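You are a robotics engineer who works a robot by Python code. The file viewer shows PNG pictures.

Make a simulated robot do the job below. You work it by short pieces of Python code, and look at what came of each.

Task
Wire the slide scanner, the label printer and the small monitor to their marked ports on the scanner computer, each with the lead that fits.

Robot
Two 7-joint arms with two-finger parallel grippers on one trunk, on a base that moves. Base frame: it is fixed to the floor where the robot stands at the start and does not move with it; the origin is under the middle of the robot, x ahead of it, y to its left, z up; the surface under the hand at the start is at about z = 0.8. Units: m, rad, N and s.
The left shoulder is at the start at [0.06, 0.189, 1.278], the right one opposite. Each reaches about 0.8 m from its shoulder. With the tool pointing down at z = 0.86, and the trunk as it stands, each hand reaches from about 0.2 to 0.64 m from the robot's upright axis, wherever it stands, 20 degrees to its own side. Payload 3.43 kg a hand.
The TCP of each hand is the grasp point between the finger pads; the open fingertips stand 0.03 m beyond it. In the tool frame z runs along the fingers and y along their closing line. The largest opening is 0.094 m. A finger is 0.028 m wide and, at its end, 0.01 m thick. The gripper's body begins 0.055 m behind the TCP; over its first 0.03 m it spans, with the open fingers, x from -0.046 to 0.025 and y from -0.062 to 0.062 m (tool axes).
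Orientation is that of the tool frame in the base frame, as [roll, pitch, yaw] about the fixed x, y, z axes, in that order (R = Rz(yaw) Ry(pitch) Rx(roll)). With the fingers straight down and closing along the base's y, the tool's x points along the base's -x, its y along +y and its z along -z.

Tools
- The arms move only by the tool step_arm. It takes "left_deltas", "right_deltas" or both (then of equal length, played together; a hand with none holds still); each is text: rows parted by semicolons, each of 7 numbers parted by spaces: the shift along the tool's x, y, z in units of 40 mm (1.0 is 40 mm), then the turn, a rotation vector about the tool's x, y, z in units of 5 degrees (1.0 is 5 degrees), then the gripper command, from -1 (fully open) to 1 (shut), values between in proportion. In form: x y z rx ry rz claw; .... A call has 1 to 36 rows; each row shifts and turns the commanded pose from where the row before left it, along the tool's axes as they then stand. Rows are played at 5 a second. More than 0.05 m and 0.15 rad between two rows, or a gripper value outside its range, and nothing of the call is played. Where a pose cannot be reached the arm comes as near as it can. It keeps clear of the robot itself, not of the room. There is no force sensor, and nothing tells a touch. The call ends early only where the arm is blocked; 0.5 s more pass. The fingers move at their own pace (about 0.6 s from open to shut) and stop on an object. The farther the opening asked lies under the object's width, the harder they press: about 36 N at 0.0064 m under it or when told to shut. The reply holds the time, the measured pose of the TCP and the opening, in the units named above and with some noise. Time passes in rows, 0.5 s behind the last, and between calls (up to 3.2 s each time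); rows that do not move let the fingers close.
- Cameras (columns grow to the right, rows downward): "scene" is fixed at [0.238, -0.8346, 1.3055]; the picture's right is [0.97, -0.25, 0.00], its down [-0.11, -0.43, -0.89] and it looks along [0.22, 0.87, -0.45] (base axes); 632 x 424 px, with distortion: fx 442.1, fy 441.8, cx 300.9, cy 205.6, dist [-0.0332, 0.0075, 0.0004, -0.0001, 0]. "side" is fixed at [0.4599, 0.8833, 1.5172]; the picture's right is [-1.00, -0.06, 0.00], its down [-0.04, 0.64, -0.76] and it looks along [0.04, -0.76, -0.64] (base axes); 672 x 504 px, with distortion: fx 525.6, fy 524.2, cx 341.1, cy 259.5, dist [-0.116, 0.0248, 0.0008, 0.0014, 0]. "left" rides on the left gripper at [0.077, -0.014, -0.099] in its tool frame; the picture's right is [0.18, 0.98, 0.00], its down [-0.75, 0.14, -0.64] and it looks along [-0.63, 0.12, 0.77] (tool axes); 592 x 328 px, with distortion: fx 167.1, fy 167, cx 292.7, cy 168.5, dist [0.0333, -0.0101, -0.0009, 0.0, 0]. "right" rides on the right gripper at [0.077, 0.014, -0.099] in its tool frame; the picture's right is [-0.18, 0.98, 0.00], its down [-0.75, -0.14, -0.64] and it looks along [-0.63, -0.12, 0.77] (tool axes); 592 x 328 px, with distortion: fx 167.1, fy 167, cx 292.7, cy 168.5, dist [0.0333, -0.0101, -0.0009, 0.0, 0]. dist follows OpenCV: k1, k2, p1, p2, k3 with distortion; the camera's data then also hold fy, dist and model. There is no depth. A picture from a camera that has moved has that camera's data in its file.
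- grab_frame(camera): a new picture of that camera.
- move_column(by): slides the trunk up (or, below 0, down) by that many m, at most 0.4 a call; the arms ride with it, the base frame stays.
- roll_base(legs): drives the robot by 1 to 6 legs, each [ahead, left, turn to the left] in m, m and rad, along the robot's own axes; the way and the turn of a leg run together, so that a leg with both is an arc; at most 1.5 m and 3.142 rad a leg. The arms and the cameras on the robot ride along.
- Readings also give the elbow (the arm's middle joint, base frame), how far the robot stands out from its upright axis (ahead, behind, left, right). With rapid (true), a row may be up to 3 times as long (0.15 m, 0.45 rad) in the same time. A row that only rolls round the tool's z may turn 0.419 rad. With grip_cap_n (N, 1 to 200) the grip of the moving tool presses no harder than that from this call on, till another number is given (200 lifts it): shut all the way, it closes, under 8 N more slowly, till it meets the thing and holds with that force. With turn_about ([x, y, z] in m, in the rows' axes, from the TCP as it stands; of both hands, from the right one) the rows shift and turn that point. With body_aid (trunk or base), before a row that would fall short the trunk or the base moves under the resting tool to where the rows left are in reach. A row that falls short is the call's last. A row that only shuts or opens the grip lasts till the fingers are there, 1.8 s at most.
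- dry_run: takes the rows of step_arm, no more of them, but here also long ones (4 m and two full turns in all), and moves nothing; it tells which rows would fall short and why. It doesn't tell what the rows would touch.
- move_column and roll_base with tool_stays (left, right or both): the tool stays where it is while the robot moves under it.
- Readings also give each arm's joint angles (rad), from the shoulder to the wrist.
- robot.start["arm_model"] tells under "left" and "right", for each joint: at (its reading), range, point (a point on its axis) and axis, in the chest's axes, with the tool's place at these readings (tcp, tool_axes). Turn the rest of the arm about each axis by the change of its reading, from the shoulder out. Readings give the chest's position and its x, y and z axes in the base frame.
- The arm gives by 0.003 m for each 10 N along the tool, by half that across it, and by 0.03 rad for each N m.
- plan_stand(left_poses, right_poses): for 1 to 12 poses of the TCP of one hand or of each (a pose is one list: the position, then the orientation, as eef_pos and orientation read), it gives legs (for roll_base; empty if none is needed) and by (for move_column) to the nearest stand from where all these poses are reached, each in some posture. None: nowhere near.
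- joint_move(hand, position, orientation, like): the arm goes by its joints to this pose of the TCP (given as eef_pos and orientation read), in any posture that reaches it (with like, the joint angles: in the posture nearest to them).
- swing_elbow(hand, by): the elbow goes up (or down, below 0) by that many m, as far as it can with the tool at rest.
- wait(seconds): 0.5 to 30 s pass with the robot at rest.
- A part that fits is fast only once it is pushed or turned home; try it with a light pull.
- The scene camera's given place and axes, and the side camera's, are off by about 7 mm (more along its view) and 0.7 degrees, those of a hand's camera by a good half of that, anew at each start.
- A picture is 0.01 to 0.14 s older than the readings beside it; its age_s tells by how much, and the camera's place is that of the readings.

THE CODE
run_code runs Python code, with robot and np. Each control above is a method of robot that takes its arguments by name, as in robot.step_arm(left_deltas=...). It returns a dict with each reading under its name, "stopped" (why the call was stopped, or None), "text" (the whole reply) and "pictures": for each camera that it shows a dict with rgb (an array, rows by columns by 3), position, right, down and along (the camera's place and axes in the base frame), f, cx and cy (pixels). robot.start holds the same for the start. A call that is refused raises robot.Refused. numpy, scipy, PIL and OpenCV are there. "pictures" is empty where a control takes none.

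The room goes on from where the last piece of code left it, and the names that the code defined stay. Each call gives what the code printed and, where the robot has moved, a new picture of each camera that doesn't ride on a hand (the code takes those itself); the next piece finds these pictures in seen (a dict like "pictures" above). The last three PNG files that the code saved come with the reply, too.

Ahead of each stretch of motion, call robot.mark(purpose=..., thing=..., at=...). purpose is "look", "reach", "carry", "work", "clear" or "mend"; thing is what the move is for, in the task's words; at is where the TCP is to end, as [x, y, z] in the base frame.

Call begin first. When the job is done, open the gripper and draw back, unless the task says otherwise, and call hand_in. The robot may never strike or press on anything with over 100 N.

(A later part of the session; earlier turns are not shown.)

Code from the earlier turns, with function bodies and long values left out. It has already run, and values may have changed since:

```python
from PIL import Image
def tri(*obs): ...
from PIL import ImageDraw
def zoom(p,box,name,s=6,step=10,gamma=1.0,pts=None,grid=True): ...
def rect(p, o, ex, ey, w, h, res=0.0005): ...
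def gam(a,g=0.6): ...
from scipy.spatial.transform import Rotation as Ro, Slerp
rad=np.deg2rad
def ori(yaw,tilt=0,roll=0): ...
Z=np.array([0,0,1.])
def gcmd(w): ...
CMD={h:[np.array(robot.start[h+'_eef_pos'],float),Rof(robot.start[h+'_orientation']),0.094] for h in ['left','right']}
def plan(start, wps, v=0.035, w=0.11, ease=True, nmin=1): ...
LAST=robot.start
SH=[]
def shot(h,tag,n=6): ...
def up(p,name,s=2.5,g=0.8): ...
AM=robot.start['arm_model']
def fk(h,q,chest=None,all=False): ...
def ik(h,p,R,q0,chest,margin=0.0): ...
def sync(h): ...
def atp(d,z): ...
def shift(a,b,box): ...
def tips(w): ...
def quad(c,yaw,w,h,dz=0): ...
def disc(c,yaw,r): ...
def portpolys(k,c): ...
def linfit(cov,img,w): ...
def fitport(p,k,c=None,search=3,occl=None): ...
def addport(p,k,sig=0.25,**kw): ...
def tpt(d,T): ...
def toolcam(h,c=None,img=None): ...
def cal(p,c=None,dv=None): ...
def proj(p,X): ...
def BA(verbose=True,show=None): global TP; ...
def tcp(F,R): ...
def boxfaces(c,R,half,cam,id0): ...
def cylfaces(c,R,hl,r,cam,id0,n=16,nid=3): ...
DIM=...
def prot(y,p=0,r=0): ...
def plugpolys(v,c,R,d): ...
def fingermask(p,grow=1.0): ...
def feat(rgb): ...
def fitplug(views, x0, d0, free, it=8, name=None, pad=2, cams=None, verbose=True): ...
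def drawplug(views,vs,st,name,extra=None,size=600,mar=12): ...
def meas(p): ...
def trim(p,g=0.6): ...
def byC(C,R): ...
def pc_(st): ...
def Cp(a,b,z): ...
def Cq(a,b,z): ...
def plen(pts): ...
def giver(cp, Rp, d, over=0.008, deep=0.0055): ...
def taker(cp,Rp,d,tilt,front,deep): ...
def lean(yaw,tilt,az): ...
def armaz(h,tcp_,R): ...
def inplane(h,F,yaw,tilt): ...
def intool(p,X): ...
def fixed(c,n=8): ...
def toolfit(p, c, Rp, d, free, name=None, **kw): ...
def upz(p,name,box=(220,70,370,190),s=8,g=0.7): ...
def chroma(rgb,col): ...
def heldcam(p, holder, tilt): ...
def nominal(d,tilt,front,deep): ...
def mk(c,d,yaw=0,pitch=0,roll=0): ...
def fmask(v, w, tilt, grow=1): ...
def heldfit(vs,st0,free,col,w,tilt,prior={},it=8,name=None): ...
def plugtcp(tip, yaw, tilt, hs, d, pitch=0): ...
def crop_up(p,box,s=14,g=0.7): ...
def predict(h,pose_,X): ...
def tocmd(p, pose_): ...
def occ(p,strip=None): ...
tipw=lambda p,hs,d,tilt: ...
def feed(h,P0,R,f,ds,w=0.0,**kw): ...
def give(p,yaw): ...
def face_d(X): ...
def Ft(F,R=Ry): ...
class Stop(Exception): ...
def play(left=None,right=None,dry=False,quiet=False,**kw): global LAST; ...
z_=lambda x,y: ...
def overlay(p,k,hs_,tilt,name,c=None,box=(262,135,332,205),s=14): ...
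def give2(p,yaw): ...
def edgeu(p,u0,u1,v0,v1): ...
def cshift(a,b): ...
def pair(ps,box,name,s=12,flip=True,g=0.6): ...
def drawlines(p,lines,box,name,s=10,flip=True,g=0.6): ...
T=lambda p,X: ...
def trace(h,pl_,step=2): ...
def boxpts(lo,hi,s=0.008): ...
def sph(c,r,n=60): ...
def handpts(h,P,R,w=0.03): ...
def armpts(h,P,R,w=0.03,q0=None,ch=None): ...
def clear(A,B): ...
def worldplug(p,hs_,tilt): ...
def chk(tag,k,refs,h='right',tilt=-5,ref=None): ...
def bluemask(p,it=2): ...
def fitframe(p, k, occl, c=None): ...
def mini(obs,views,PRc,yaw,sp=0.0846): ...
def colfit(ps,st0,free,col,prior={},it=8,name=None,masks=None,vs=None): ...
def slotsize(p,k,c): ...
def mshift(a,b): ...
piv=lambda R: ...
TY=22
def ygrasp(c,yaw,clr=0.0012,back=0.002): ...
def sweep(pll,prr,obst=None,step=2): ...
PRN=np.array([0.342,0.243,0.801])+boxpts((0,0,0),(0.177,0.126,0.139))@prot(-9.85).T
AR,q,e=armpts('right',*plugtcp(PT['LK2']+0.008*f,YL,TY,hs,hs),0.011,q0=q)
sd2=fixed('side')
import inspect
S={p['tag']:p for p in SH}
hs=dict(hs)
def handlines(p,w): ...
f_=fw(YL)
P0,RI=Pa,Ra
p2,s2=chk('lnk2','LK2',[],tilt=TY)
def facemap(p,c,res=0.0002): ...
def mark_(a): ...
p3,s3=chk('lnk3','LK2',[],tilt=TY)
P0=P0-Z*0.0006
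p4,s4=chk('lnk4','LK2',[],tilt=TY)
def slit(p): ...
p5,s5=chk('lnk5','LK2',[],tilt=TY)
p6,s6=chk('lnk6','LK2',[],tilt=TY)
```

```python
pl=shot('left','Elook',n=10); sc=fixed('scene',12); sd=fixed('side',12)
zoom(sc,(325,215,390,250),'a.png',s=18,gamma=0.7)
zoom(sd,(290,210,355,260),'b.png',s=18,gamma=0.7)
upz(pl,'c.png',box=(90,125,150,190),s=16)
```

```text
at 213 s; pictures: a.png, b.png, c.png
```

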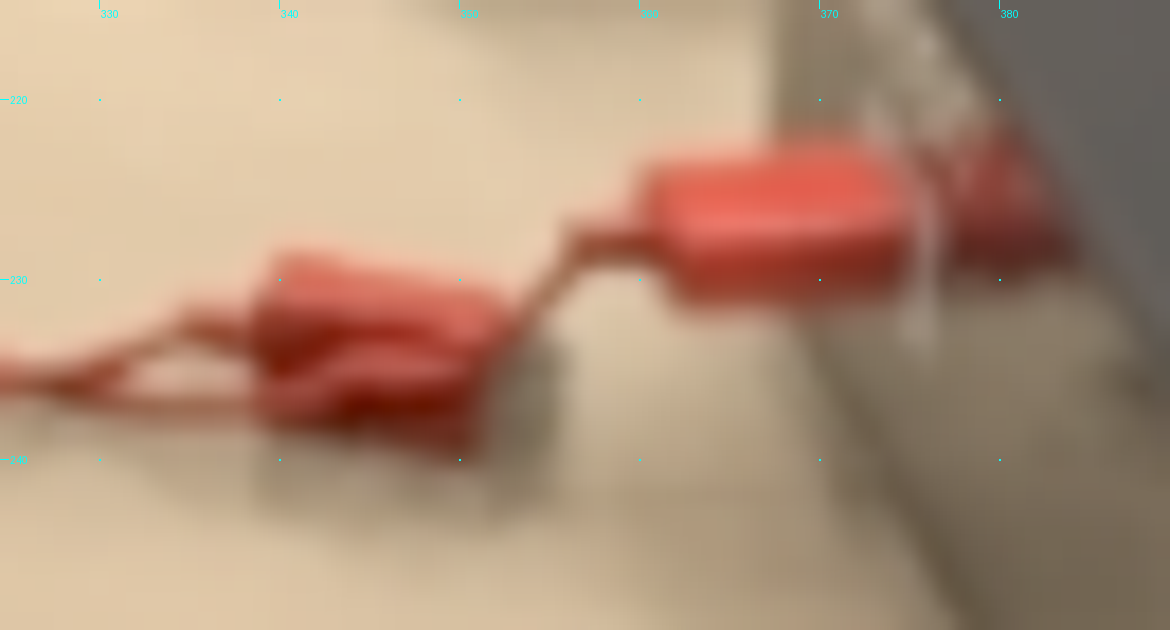

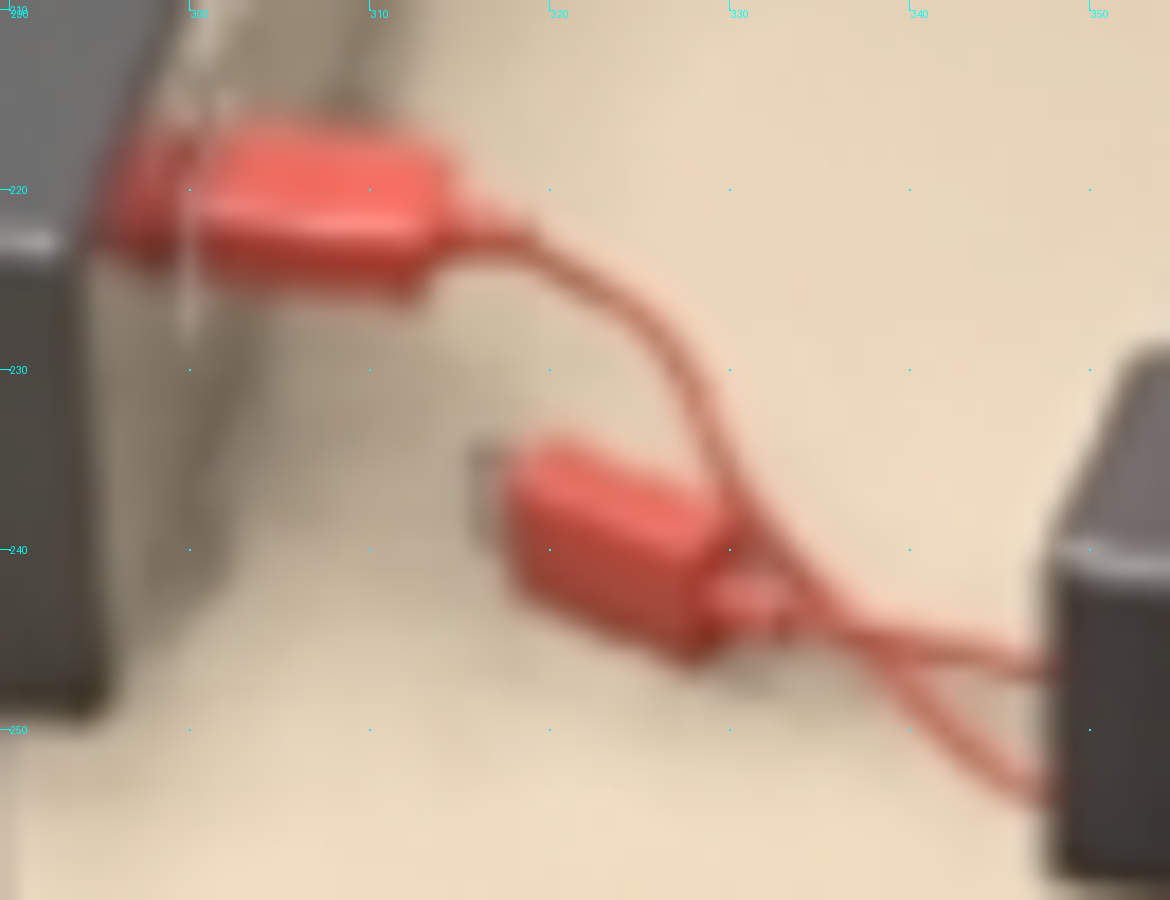

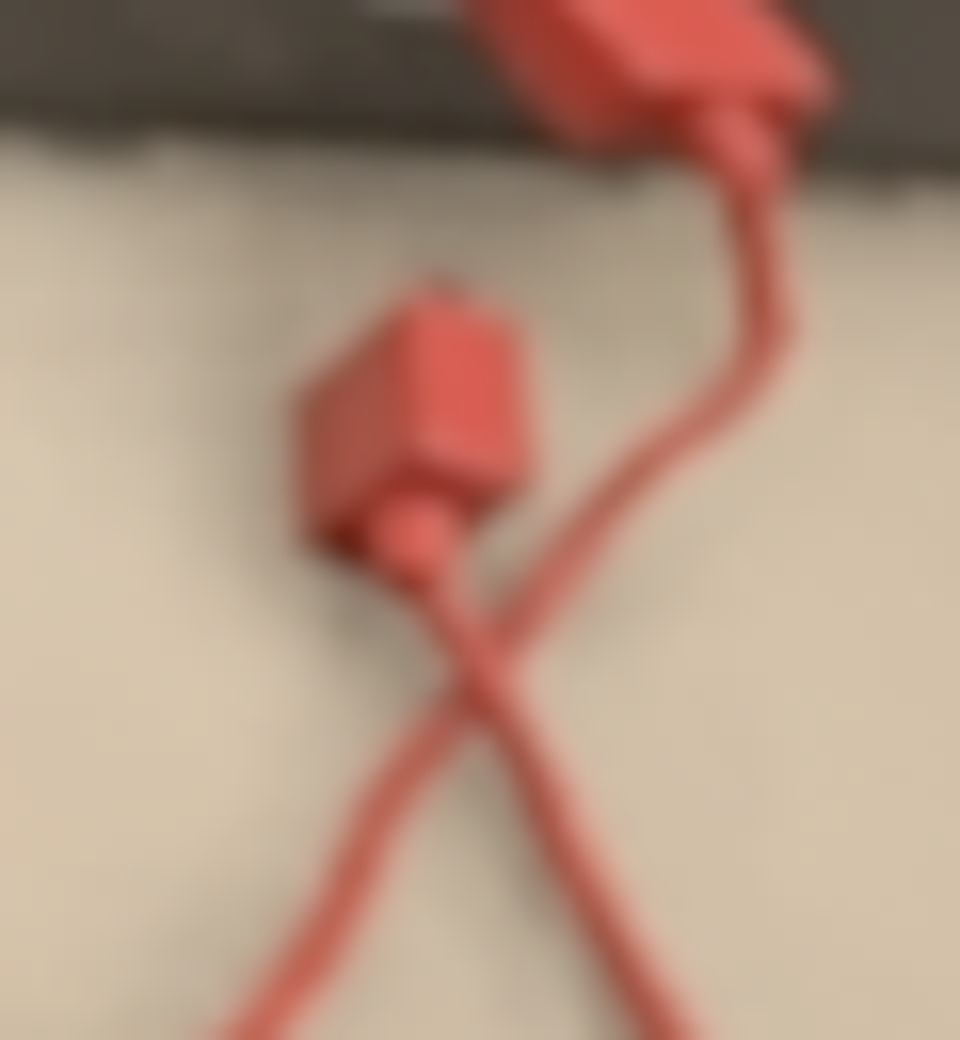

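```python
PLup=CMD['left'][0]+Z*0.045
robot.mark(purpose='clear',thing='left hand off the label printer',at=list(map(float,PLup)))
lp=plan(CMD['left'],[[PLup,CMD['left'][1],CMD['left'][2]]],v=0.015)
rp=[[P0+f_*d,RI,0.0] for d in np.linspace(0.0058,0.009,len(lp)+1)[1:]]
play(left=lp,right=rp)
p7,s7=chk('lnk7','LK2',[],tilt=TY); print('printer shift',shift(s2,s7,(312,365,335,390))[0].round(2))
```

```text
left t 215.8 pos [0.4425 0.2924 1.0048] ytr [-12.    0.1   0. ] err mm [ 2.5  2.4 -1.2] rot [ 0.02 -0.06 -0.01] grip 0.0498 stopped None
right t 215.8 pos [0.3223 0.3095 0.8673] ytr [-9.9 20.3  0. ] err mm [ 0.7 -2.2 -2. ] rot [-0.25  0.07 -0.18] grip 0.0103 stopped None
give (array([ 1.7, -1.1, -1.4]), array([-0.26,  0.02, -0.18]))
tip rel [ 9.5 -0.7  0.4]
printer shift [-0.41 -0.08]
at 216 s; pictures: scene, side
```

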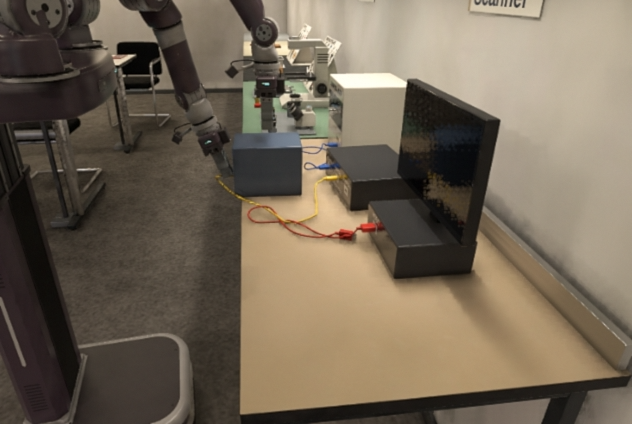

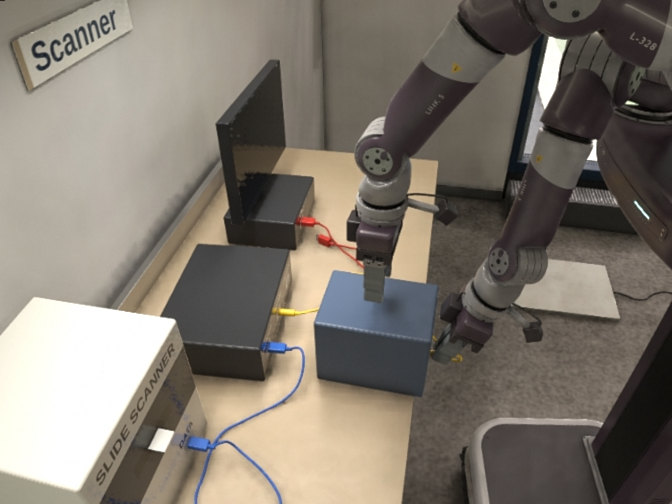

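```python
robot.mark(purpose='work',thing='slide the label printer back onto the table',at=list(map(float,P0+f_*0.025)))
feed('right',P0,RI,f_,[0.011,0.0135,0.016,0.019,0.022,0.0245,0.026])
p8,s8=chk('lnk8','LK2',[],tilt=TY)
pair([p6,p7,p8],(280,140,312,205),'b.png',s=14)
pair([s7,s8],(255,265,465,400),'c.png',s=4,flip=False,g=0.8)
```

```text
give (array([ 1. ,  0.7, -2.4]), array([ 0.12,  0.19, -0.09]))
tip rel [25.8  1.3 -0.7]
at 217 s; pictures: scene, side, b.png, c.png
```

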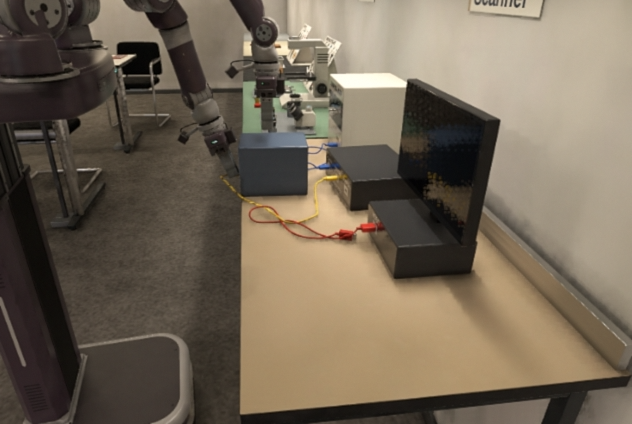

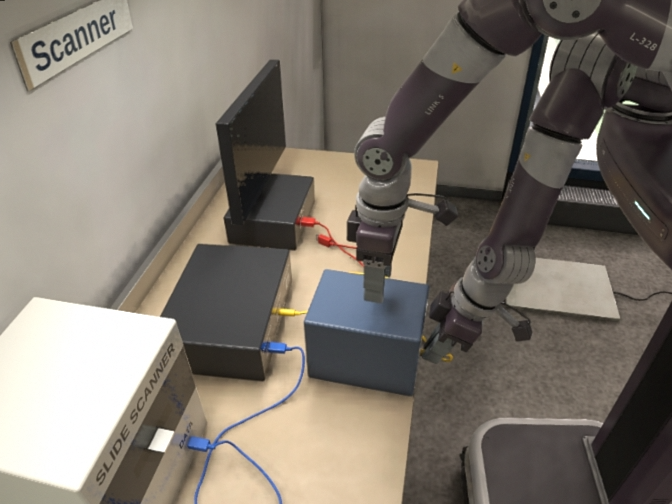

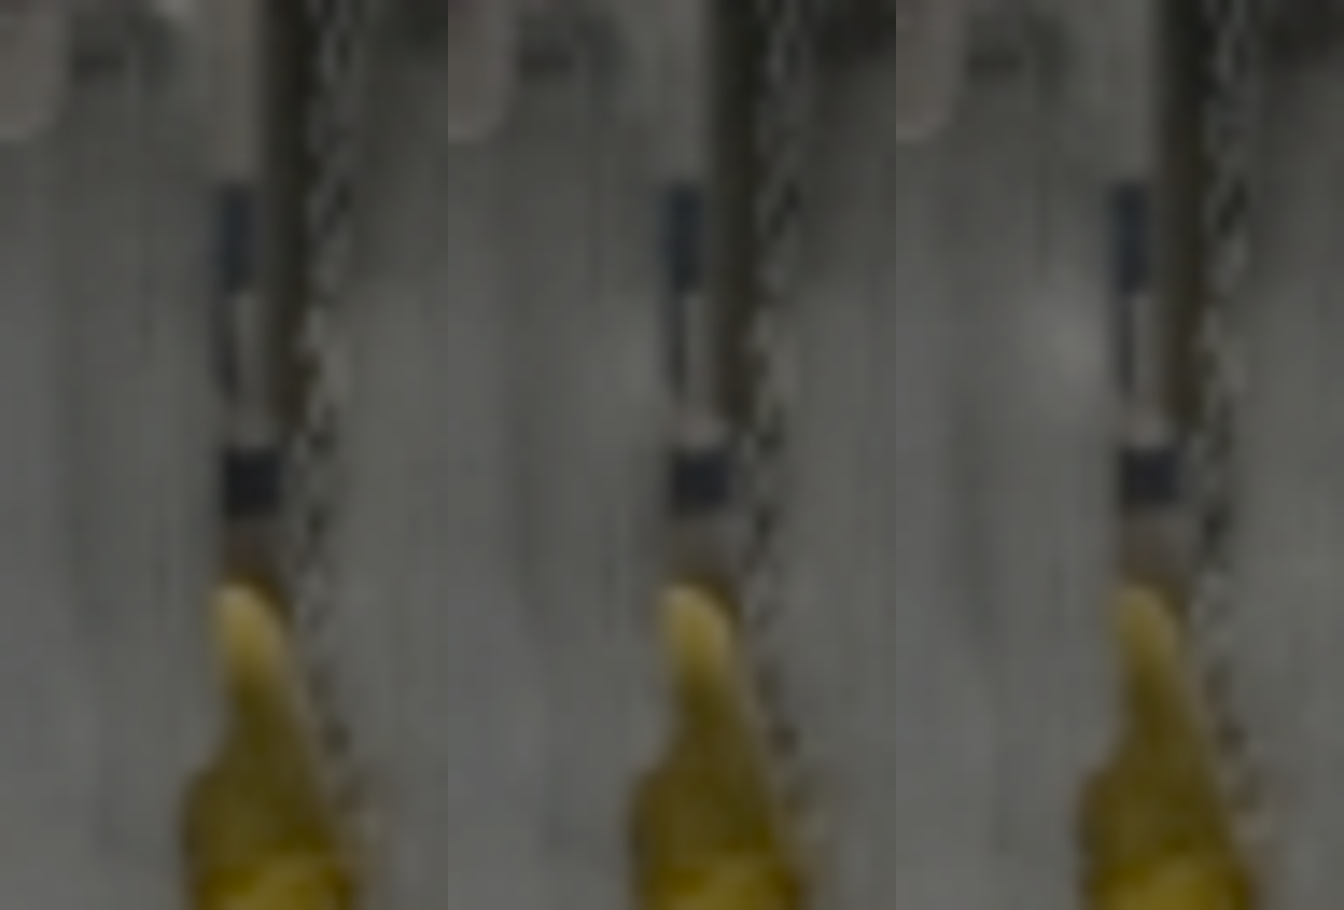

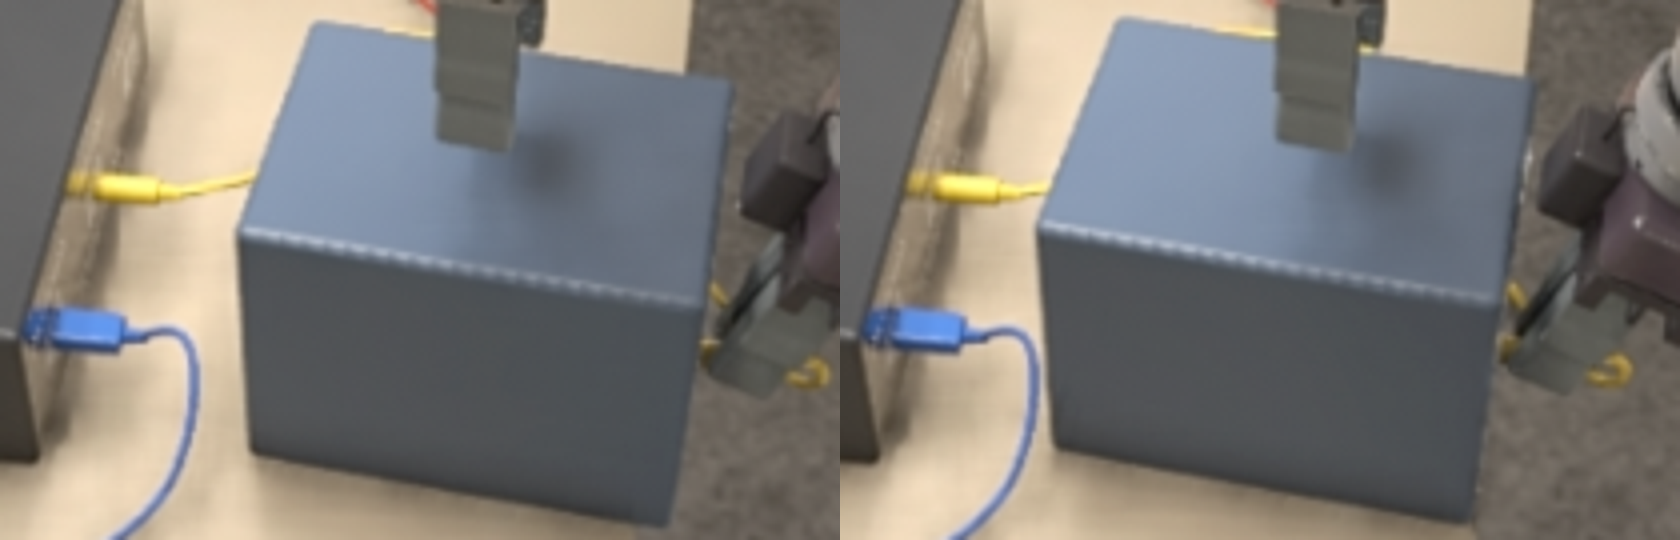

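```python
pl=shot('left','Elook2',n=10); sc=fixed('scene',12); sd=fixed('side',12)
X,e=tri((cal(sc),(346,234.5)),(cal(sd),(324,240)));print(X,e)
stE=mk(X,DIM['red'],-25,0,90)
stE=colfit([sc,sd,pl],stE,['x','y','z','yaw','pitch','roll'],'red',name='a.png',it=10)
up(pl,'b.png')
```

```text
[ 0.5549 -0.0328  0.8119] [array([-0.1,  0.1]), array([-0.2, -0.1])]
{'x': 0.5523, 'y': -0.0291, 'z': 0.8129, 'yaw': -27.4398, 'pitch': 1.1214, 'roll': 77.6504} sd [0.0002, 0.0003, 0.0002, 0.7602, 0.9734, 0.9333]
at 217 s; pictures: a.png, b.png
```

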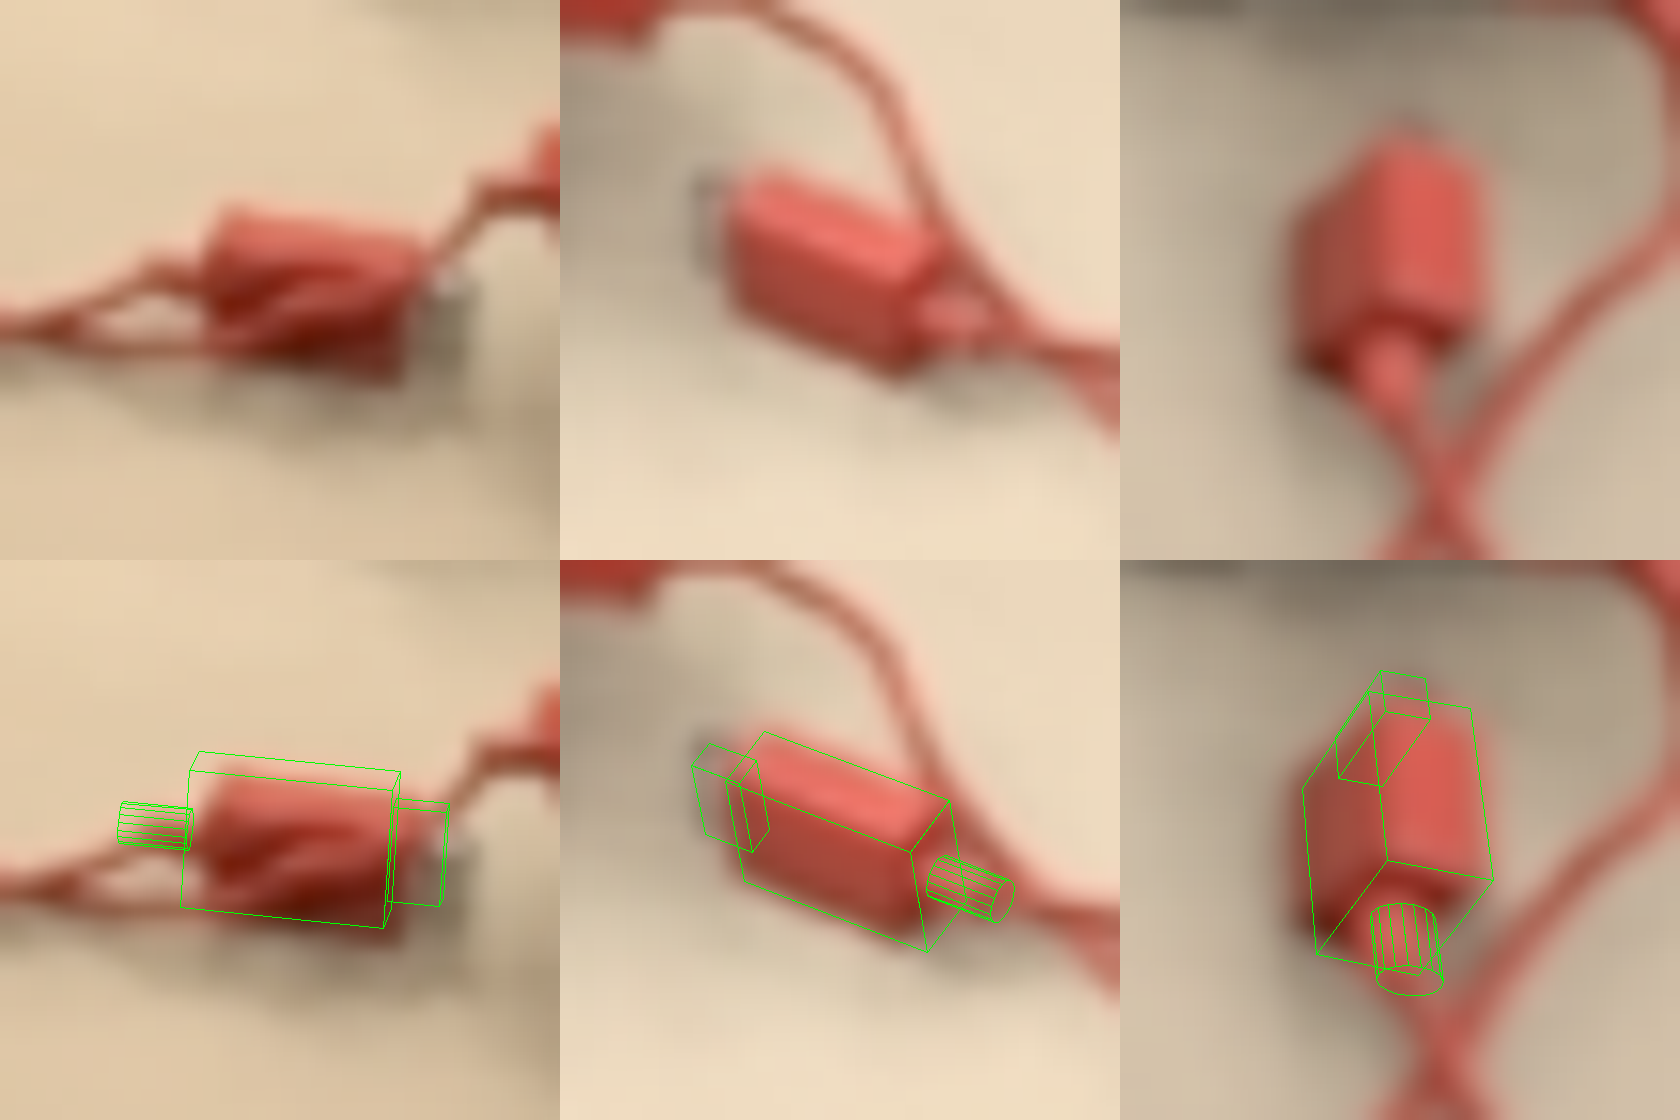

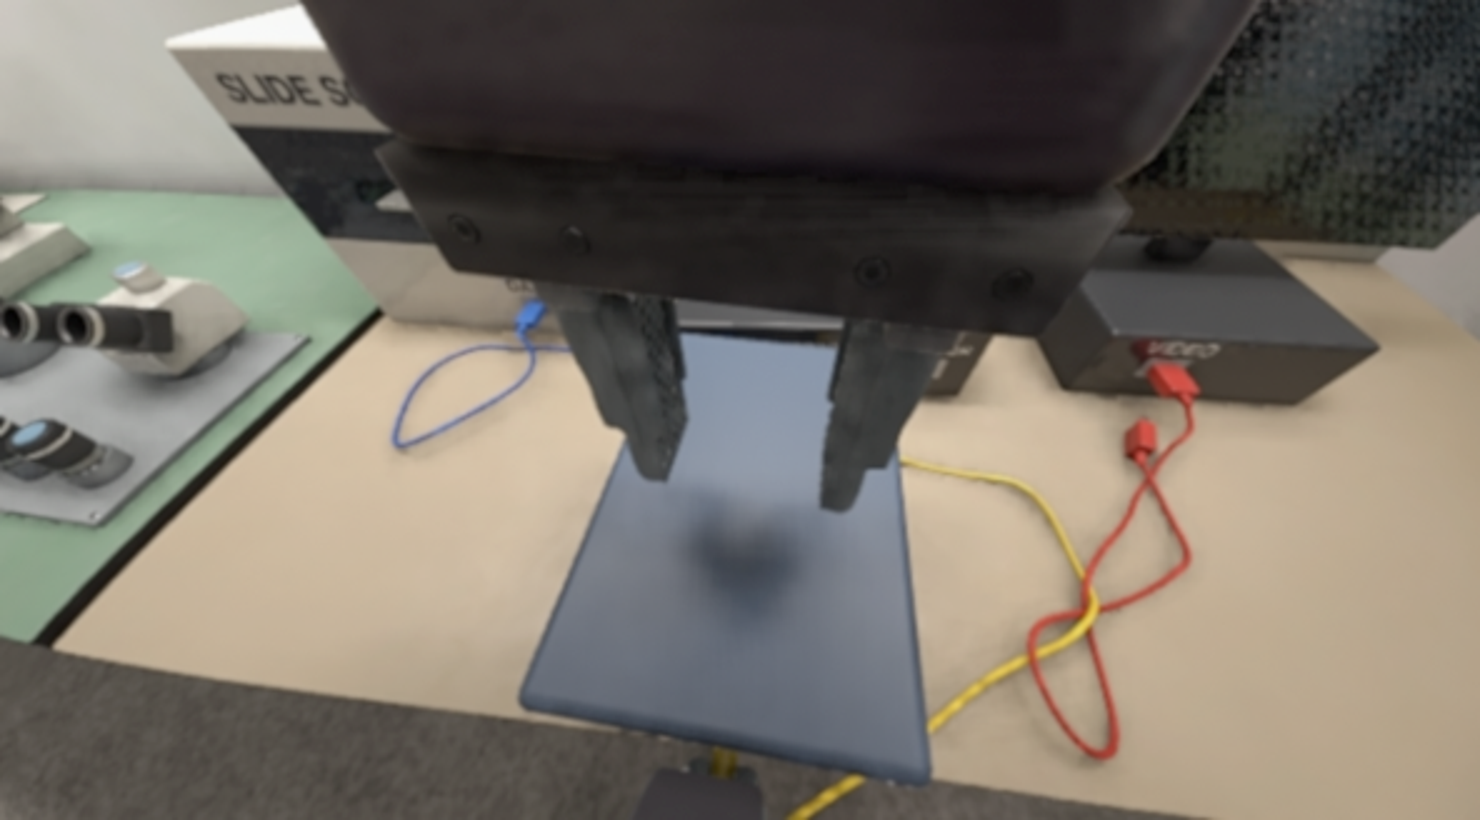

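```python
def topmap(p,z=0.803,x0=0.33,x1=0.66,y0=-0.14,y1=0.24,res=0.0004):
    a=rect(cal(p),[x1,y1,z],[0,-1,0],[-1,0,0],y1-y0,x1-x0,res); im=Image.fromarray(gam(a,0.8)); d=ImageDraw.Draw(im)
    for x in np.arange(np.ceil(x0*20)/20,x1,0.05): d.line([0,(x1-x)/res,im.width,(x1-x)/res],fill=(0,200,200)); d.text((2,(x1-x)/res),'%.2f'%x,fill=(0,0,255))
    for y in np.arange(np.ceil(y0*20)/20,y1,0.05): d.line([(y1-y)/res,0,(y1-y)/res,im.height],fill=(0,200,200)); d.text(((y1-y)/res,2),'%.2f'%y,fill=(0,255,255))
    return np.array(im)
Image.fromarray(np.hstack([topmap(pl),topmap(sc)])).save('a.png')
# F's lead by side / left camera
vs=cal(sd); vc=cal(sc)
curve=np.array([(356,228),(355.3,229.6),(352,234),(348,234.6),(344,234.6),(339,237.3),(330,237),(324,236)])
cc=np.vstack([np.linspace(a,b,20) for a,b in zip(curve,curve[1:])])
RE=prot(-27,0,0); cE=np.array([0.5545,-0.032,0.8118])
for uv in [(319,223),(323,225.3),(326,227.5),(328,231),(329.5,235),(331,238),(334,241.5),(337,244.5)]:
    b=min((tri((vs,uv),(vc,c)) for c in cc),key=lambda t:np.abs(t[1]).sum()); print(uv,b[0].round(4),(RE.T@(b[0]-cE)*1000).round(0),np.abs(b[1]).sum().round(1))
pair([S['y2hover'] if False else SH[[p['tag'] for p in SH].index('lnkL')],pl],(85,120,155,200),'b.png',s=10)
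pair([sd2,s2,s8],(295,210,350,260),'c.png',s=10,flip=False,g=0.8)
```

```text
(319, 223) [ 0.5672 -0.058   0.8395] [ 23. -17.  28.] 0.0
(323, 225.3) [ 0.5588 -0.0619  0.8306] [ 17. -25.  19.] 0.0
(326, 227.5) [ 0.5518 -0.0588  0.827 ] [ 10. -25.  15.] 0.1
(328, 231) [ 0.5469 -0.0513  0.8231] [  2. -21.  11.] 0.0
(329.5, 235) [ 0.5432 -0.0439  0.8177] [ -5. -16.   6.] 0.2
(331, 238) [ 0.5396 -0.0397  0.8126] [-10. -14.   1.] 0.0
(334, 241.5) [ 0.5325 -0.033   0.8083] [-19. -11.  -4.] 0.0
(337, 244.5) [ 0.5252 -0.0258  0.8056] [-29.  -8.  -6.] 0.2
at 217 s; pictures: a.png, b.png, c.png
```

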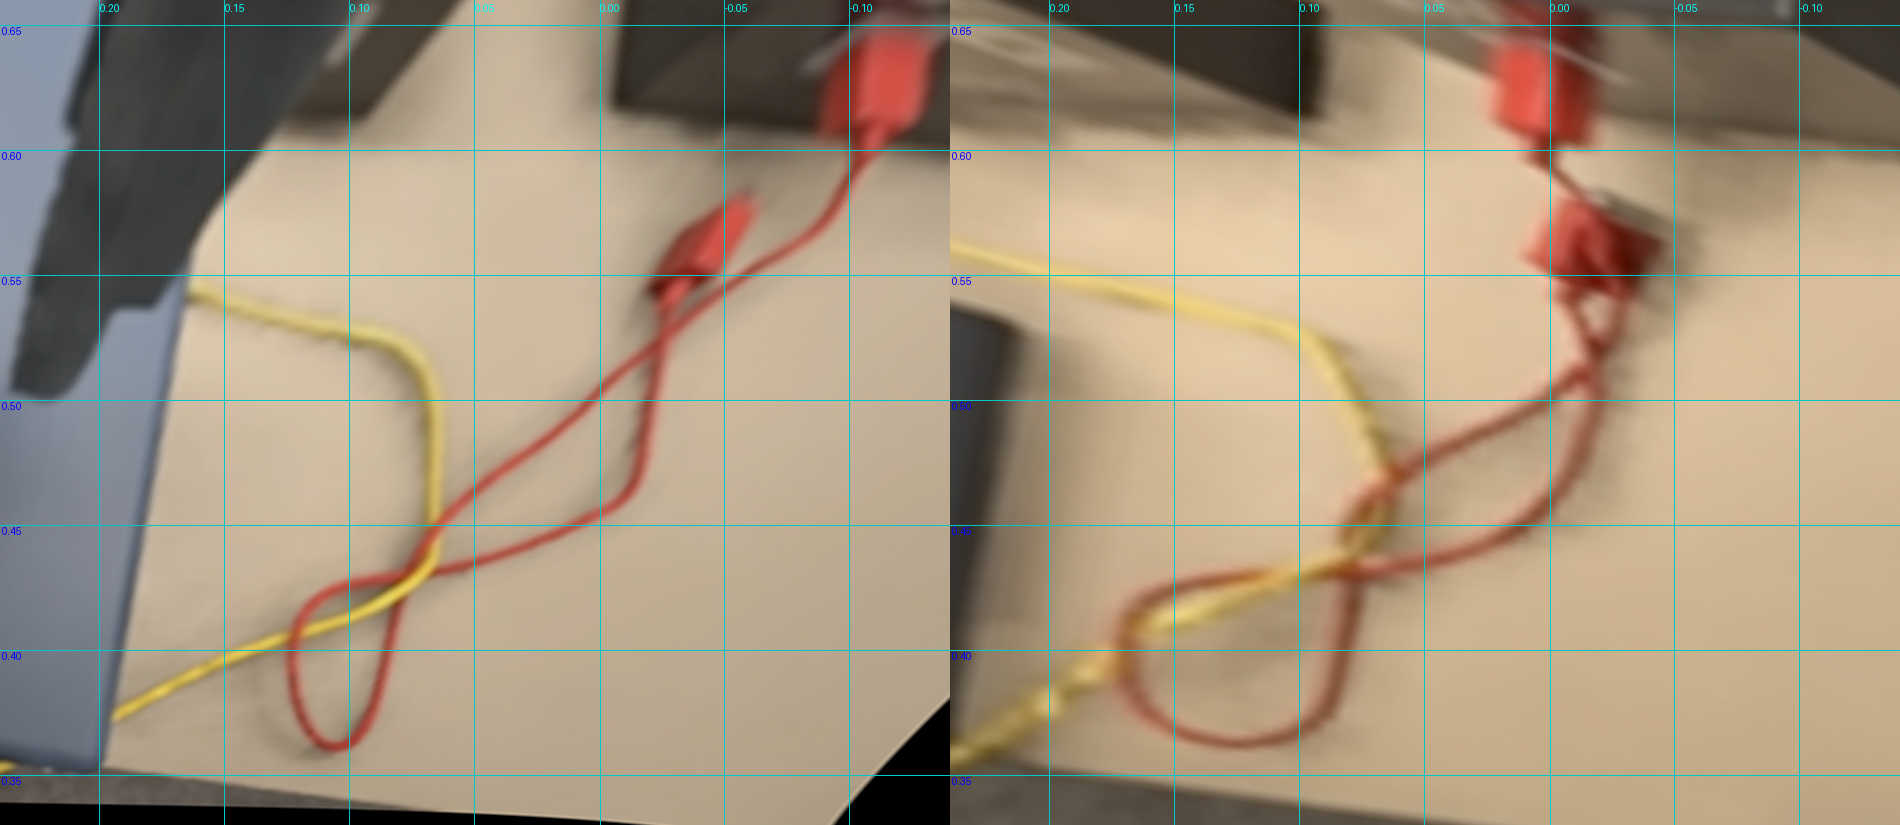

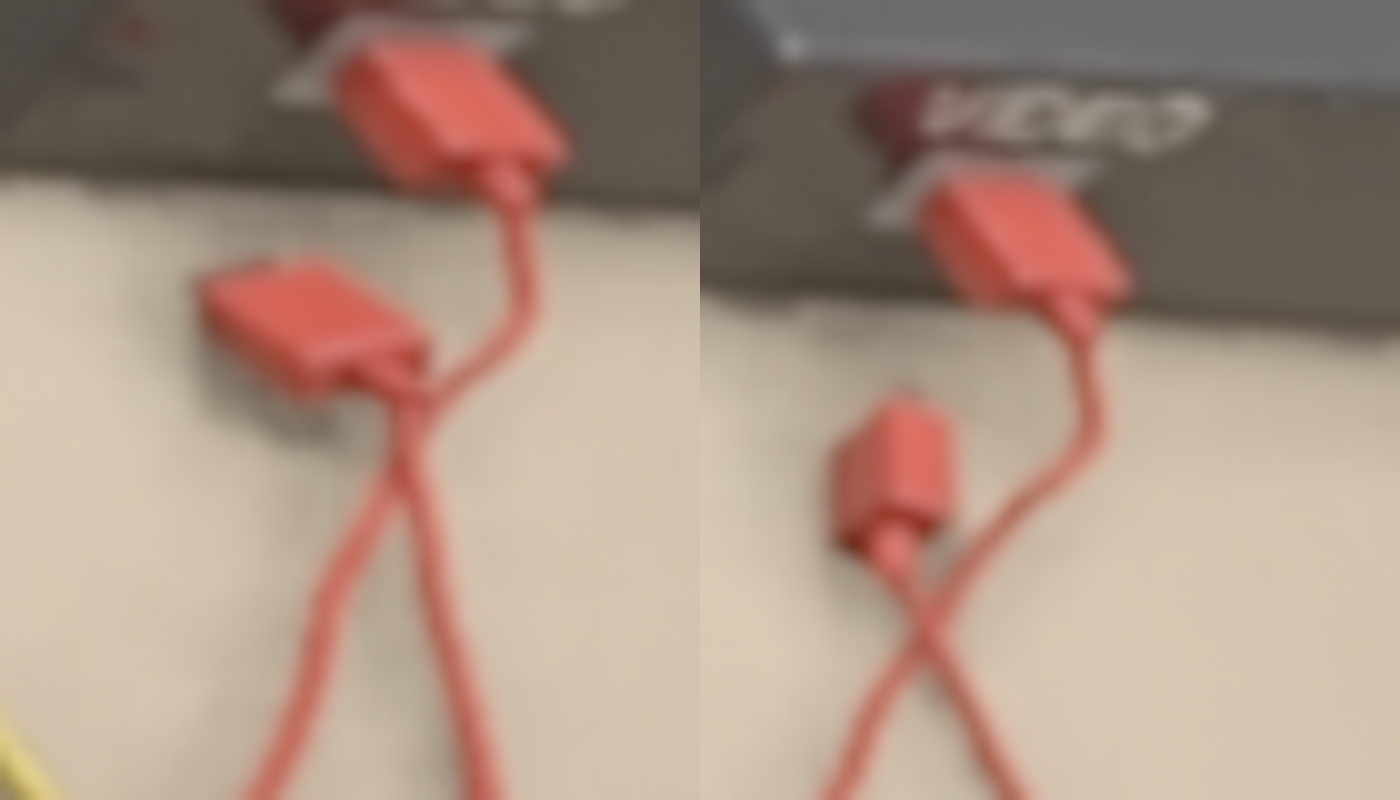

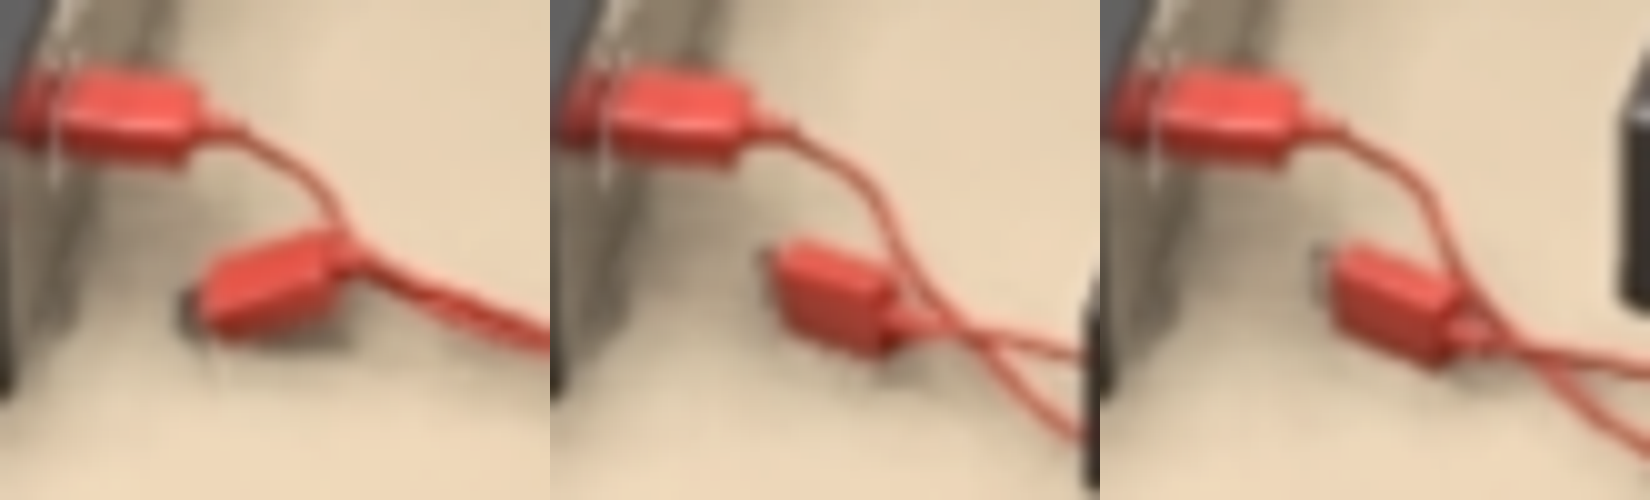

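```python
PRN2=PRN+f_*0.0165
Pc,Rcur=CMD['right'][0].copy(),CMD['right'][1].copy()
rows=[[Pc-f_*0.0008,Rcur,0.026]]*3
wps=[[Pc-f_*0.0008-Rcur[:,2]*0.045,Rcur,0.026],[[0.305,0.21,0.95],ori(-15,12),0.024],[[0.33,0.085,0.97],ori(-27,3),0.02]]
prr=rows+plan(rows[-1],wps)
trace('right',prr)
sweep([CMD['left']],prr,PRN2)
play(right=prr,dry=True)
# later poses from the new stand
chN=(np.array([0.15,0.11,1.275]),np.eye(3))
q=np.array([-0.3,0.9,0.1,1.4,0,0.6,0.2])
def Rroll(yaw,roll,tilt=0): return ori(yaw,tilt,roll)
for nm,P_,R_ in [('E',[0.554,-0.032,0.845],ori(-27,0)),('lay',tcp([0.535,0.03,0.815],ori(-10,0,50)),ori(-10,0,50)),('regrip',[0.53,0.03,0.835],ori(-10,-5)),('port',[0.585,0.138,0.869],ori(-3.4,-5))]:
    q,e=ik('right',np.array(P_),R_,q,chN); print(nm,q.round(2),round(e,4),R_[:,2].round(2),fk('right',q,chN,all=True)[3].round(2))
print(np.array(AM['right']['range']).round(2)); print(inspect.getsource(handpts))
for t in ['prn1','prn6','vid1']: print(t,S[t]['base'],S[t]['eef'])
```

```text
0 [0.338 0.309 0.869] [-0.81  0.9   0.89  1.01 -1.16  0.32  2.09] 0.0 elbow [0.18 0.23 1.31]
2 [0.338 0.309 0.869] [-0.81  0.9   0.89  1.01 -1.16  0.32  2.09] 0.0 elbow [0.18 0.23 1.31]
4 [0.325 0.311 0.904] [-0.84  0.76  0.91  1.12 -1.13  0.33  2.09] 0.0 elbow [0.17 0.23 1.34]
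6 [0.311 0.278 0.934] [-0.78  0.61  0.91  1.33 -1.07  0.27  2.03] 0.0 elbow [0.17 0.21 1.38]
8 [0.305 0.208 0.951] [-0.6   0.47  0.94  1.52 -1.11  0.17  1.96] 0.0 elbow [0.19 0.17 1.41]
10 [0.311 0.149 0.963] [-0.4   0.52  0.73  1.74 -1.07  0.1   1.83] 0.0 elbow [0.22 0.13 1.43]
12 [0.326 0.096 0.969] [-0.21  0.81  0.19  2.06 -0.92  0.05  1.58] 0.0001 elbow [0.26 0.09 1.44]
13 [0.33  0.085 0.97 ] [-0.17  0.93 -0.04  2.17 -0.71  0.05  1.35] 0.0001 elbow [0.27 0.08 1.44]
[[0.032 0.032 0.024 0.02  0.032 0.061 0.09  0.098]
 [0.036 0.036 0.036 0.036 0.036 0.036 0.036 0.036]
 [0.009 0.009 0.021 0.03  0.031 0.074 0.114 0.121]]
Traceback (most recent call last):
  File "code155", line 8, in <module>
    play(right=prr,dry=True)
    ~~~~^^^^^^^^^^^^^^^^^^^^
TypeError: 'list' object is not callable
at 217 s; pictures: none, as the robot has not moved
```

```python
import linecache
def rows(start,poses):
    o=[];a=start
    for b in poses:
        d=a[1].T@(b[0]-a[0])/0.04; r=Ro.from_matrix(a[1].T@b[1]).as_rotvec()/rad(5)
        o.append(' '.join('%.5f'%x for x in [*d,*r,gcmd(b[2])])); a=b
    return '; '.join(o)
print(np.array(AM['right']['range']).round(2))
for t in ['prn1','prn6','vid1']: print(t,S[t]['base'],S[t]['eef'])
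for bx,by in [(0.15,0.11),(0.11,0.13),(0.09,0.16)]:
  chN=(np.array([bx,by,1.275]),np.eye(3)); print(bx,by)
  q=np.array([-0.3,0.9,0.1,1.4,0,0.6,0.6])
  for nm,P_,R_ in [('hover',[0.545,-0.028,0.92],ori(-27,0)),('E',[0.554,-0.032,0.845],ori(-27,0)),('mid',tcp([0.535,0.02,0.85],ori(-15,0,25)),ori(-15,0,25)),('lay',tcp([0.535,0.03,0.815],ori(-10,0,50)),ori(-10,0,50)),('mid',tcp([0.535,0.02,0.85],ori(-15,0,25)),ori(-15,0,25)),('regrip',[0.53,0.03,0.835],ori(-10,-5)),('port',[0.585,0.138,0.869],ori(-3.4,-5))]:
    q,e=ik('right',np.array(P_),R_,q,chN); print('  ',nm,q.round(2),round(e,4),R_[:,2].round(2),fk('right',q,chN,all=True)[3].round(2))
  q=np.array(LAST['left_joint angles'])
  for P_,R_ in [([0.738,0.295,0.915],ori(-70,0)),([0.72,0.27,0.915],ori(-70,0))]:
    q,e=ik('left',np.array(P_),R_,q,chN); print('   left',q.round(2),round(e,4))
```

```text
[[-2.25  2.25]
 [-0.31  2.71]
 [-0.45  1.66]
 [ 0.03  2.57]
 [-2.86  2.86]
 [-2.01  0.96]
 [-3.    3.  ]]
prn1 [ 0.1517  0.1174 -0.001 ] [0.5625 0.1681 0.892 ]
prn6 [ 0.1518  0.1174 -0.001 ] [0.5985 0.221  0.869 ]
vid1 [ 0.1517  0.1174 -0.001 ] [ 0.5657 -0.057   0.8686]
0.15 0.11
   hover [-0.15  0.86  0.42  1.78  0.01  0.09  0.61] 0.0 [ 0.  0. -1.] [ 0.49 -0.04  1.39]
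   E [-0.13  1.11  0.42  1.57  0.02  0.04  0.58] 0.0 [ 0.  0. -1.] [ 0.51 -0.04  1.32]
   mid [-0.01  1.14  0.26  1.89 -1.03 -0.5   1.27] 0.0 [ 0.11  0.41 -0.91] [ 0.51 -0.08  1.34]
   lay [ 0.23  1.48  0.2   1.62 -1.49 -0.87  1.36] 0.0 [ 0.13  0.75 -0.64] [ 0.51 -0.15  1.24]
   mid [-0.01  1.13  0.28  1.88 -1.03 -0.49  1.27] 0.0 [ 0.11  0.41 -0.91] [ 0.51 -0.08  1.34]
   regrip [-0.3   1.46 -0.21  1.89 -2.53 -0.08  3.  ] 0.01 [-0.09  0.02 -1.  ] [0.51 0.02 1.31]
   port [-0.45  1.42 -0.21  1.68 -2.5  -0.25  3.  ] 0.1719 [-0.09  0.01 -1.  ] [0.49 0.06 1.32]
   left [-0.01  1.44 -0.07  1.02 -0.    0.75 -1.21] 0.0
   left [-0.06  1.36 -0.03  1.14 -0.    0.67 -1.16] 0.0
0.11 0.13
   hover [-0.08  0.93  0.35  1.66  0.    0.2   0.55] 0.0 [ 0.  0. -1.] [ 0.46 -0.03  1.38]
   E [-0.07  1.18  0.34  1.46  0.    0.17  0.53] 0.0 [ 0.  0. -1.] [ 0.47 -0.04  1.31]
   mid [ 0.05  0.7   1.17  1.04  1.27  0.45 -1.01] 0.0006 [ 0.11  0.41 -0.91] [ 0.41 -0.07  1.32]
   lay [ 0.26  1.14  1.05  0.73  1.31  0.91 -1.29] 0.0 [ 0.13  0.75 -0.64] [ 0.41 -0.12  1.22]
   mid [ 0.05  0.73  1.09  1.11  1.33  0.44 -1.07] 0.0 [ 0.11  0.41 -0.91] [ 0.42 -0.07  1.32]
   regrip [-0.22  0.98  0.88  0.98  0.09  0.39  0.31] 0.0001 [-0.09  0.02 -1.  ] [0.44 0.   1.29]
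   port [-0.42  1.15  0.62  0.77  0.07  0.68  0.43] 0.0 [-0.09  0.01 -1.  ] [0.44 0.06 1.28]
   left [-0.04  1.68 -0.21  0.69 -0.    0.96 -1.18] 0.0268
   left [-0.09  1.6  -0.18  0.83 -0.    0.9  -1.13] 0.0
0.09 0.16
   hover [-0.    0.97  0.32  1.6   0.    0.26  0.47] 0.0 [ 0.  0. -1.] [ 0.44 -0.03  1.38]
   E [0.01 1.22 0.3  1.39 0.   0.23 0.46] 0.0 [ 0.  0. -1.] [ 0.46 -0.03  1.31]
   mid [ 0.13  0.84  0.93  1.14  1.21  0.47 -1.03] 0.0001 [ 0.11  0.41 -0.91] [ 0.41 -0.06  1.32]
   lay [ 0.32  1.26  0.8   0.84  1.23  0.93 -1.26] 0.0 [ 0.13  0.75 -0.64] [ 0.41 -0.12  1.22]
   mid [ 0.13  0.86  0.86  1.2   1.25  0.46 -1.07] 0.0 [ 0.11  0.41 -0.91] [ 0.42 -0.06  1.32]
   regrip [-0.14  1.07  0.71  1.06  0.07  0.39  0.24] 0.0001 [-0.09  0.02 -1.  ] [0.43 0.01 1.29]
   port [-0.35  1.21  0.48  0.84  0.06  0.68  0.36] 0.0 [-0.09  0.01 -1.  ] [0.43 0.08 1.28]
   left [-0.09  1.73 -0.21  0.57 -0.    0.96 -1.13] 0.1005
   left [-0.14  1.7  -0.21  0.65 -0.    0.96 -1.08] 0.0494
at 217 s; pictures: none, as the robot has not moved
```

```python
Pc,Rcur=CMD['right'][0].copy(),CMD['right'][1].copy()
op=[[Pc-f_*0.0005,Rcur,0.026]]*2
wps=[[Pc-f_*0.001-Rcur[:,2]*0.045,Rcur,0.026],[[0.305,0.21,0.935],ori(-15,12),0.024],[[0.358,0.065,0.93],ori(-27,0),0.02]]
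prr=op+plan(op[-1],wps)
trace('right',prr)
sweep([CMD['left']],prr,PRN2)
r=play(right=prr,dry=True)
assert 'every row is in reach' in r['text']
robot.mark(purpose='clear',thing='yellow lead plug in the label printer LINK port',at=[0.358,0.065,0.93])
play(right=prr)
print(LAST['right_joint angles'])
s9=fixed('side'); sc9=fixed('scene')
pair([s8,s9],(400,325,460,385),'a.png',s=12,flip=False,g=0.7)
pair([sc,sc9],(210,160,400,260),'b.png',s=5,flip=False,g=0.7)
```

```text
0 [0.338 0.309 0.869] [-0.81  0.9   0.89  1.01 -1.16  0.32  2.09] 0.0 elbow [0.18 0.23 1.31]
2 [0.333 0.31  0.883] [-0.82  0.85  0.9   1.05 -1.15  0.32  2.09] 0.0 elbow [0.18 0.23 1.32]
4 [0.316 0.302 0.92 ] [-0.83  0.69  0.89  1.23 -1.08  0.31  2.06] 0.0 elbow [0.17 0.23 1.36]
6 [0.305 0.226 0.934] [-0.66  0.51  1.    1.41 -1.14  0.2   2.02] 0.0 elbow [0.18 0.18 1.39]
8 [0.311 0.161 0.935] [-0.44  0.54  0.88  1.57 -1.14  0.1   1.91] 0.0 elbow [0.22 0.14 1.4 ]
10 [0.337 0.099 0.933] [-0.2   0.96  0.15  1.97 -1.03  0.03  1.66] 0.0002 elbow [0.28 0.09 1.41]
12 [0.358 0.065 0.93 ] [-0.09  1.05  0.04  1.93  0.01  0.13  0.55] 0.0 elbow [0.29 0.06 1.4 ]
[[0.031 0.032 0.016 0.039 0.061 0.083 0.104]
 [0.036 0.036 0.036 0.036 0.036 0.036 0.036]
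 [0.009 0.013 0.029 0.027 0.059 0.087 0.112]]
every row is in reach
right t 221.7 pos [0.3595 0.0662 0.9283] ytr [-27.    0.2  -0.4] err mm [ 1.5  1.2 -1.7] rot [-0.49 -0.01  0.04] grip 0.0202 stopped None
[-0.101, 1.185, -0.216, 2.066, -0.063, 0.106, 0.634]
at 222 s; pictures: scene, side, a.png, b.png
```

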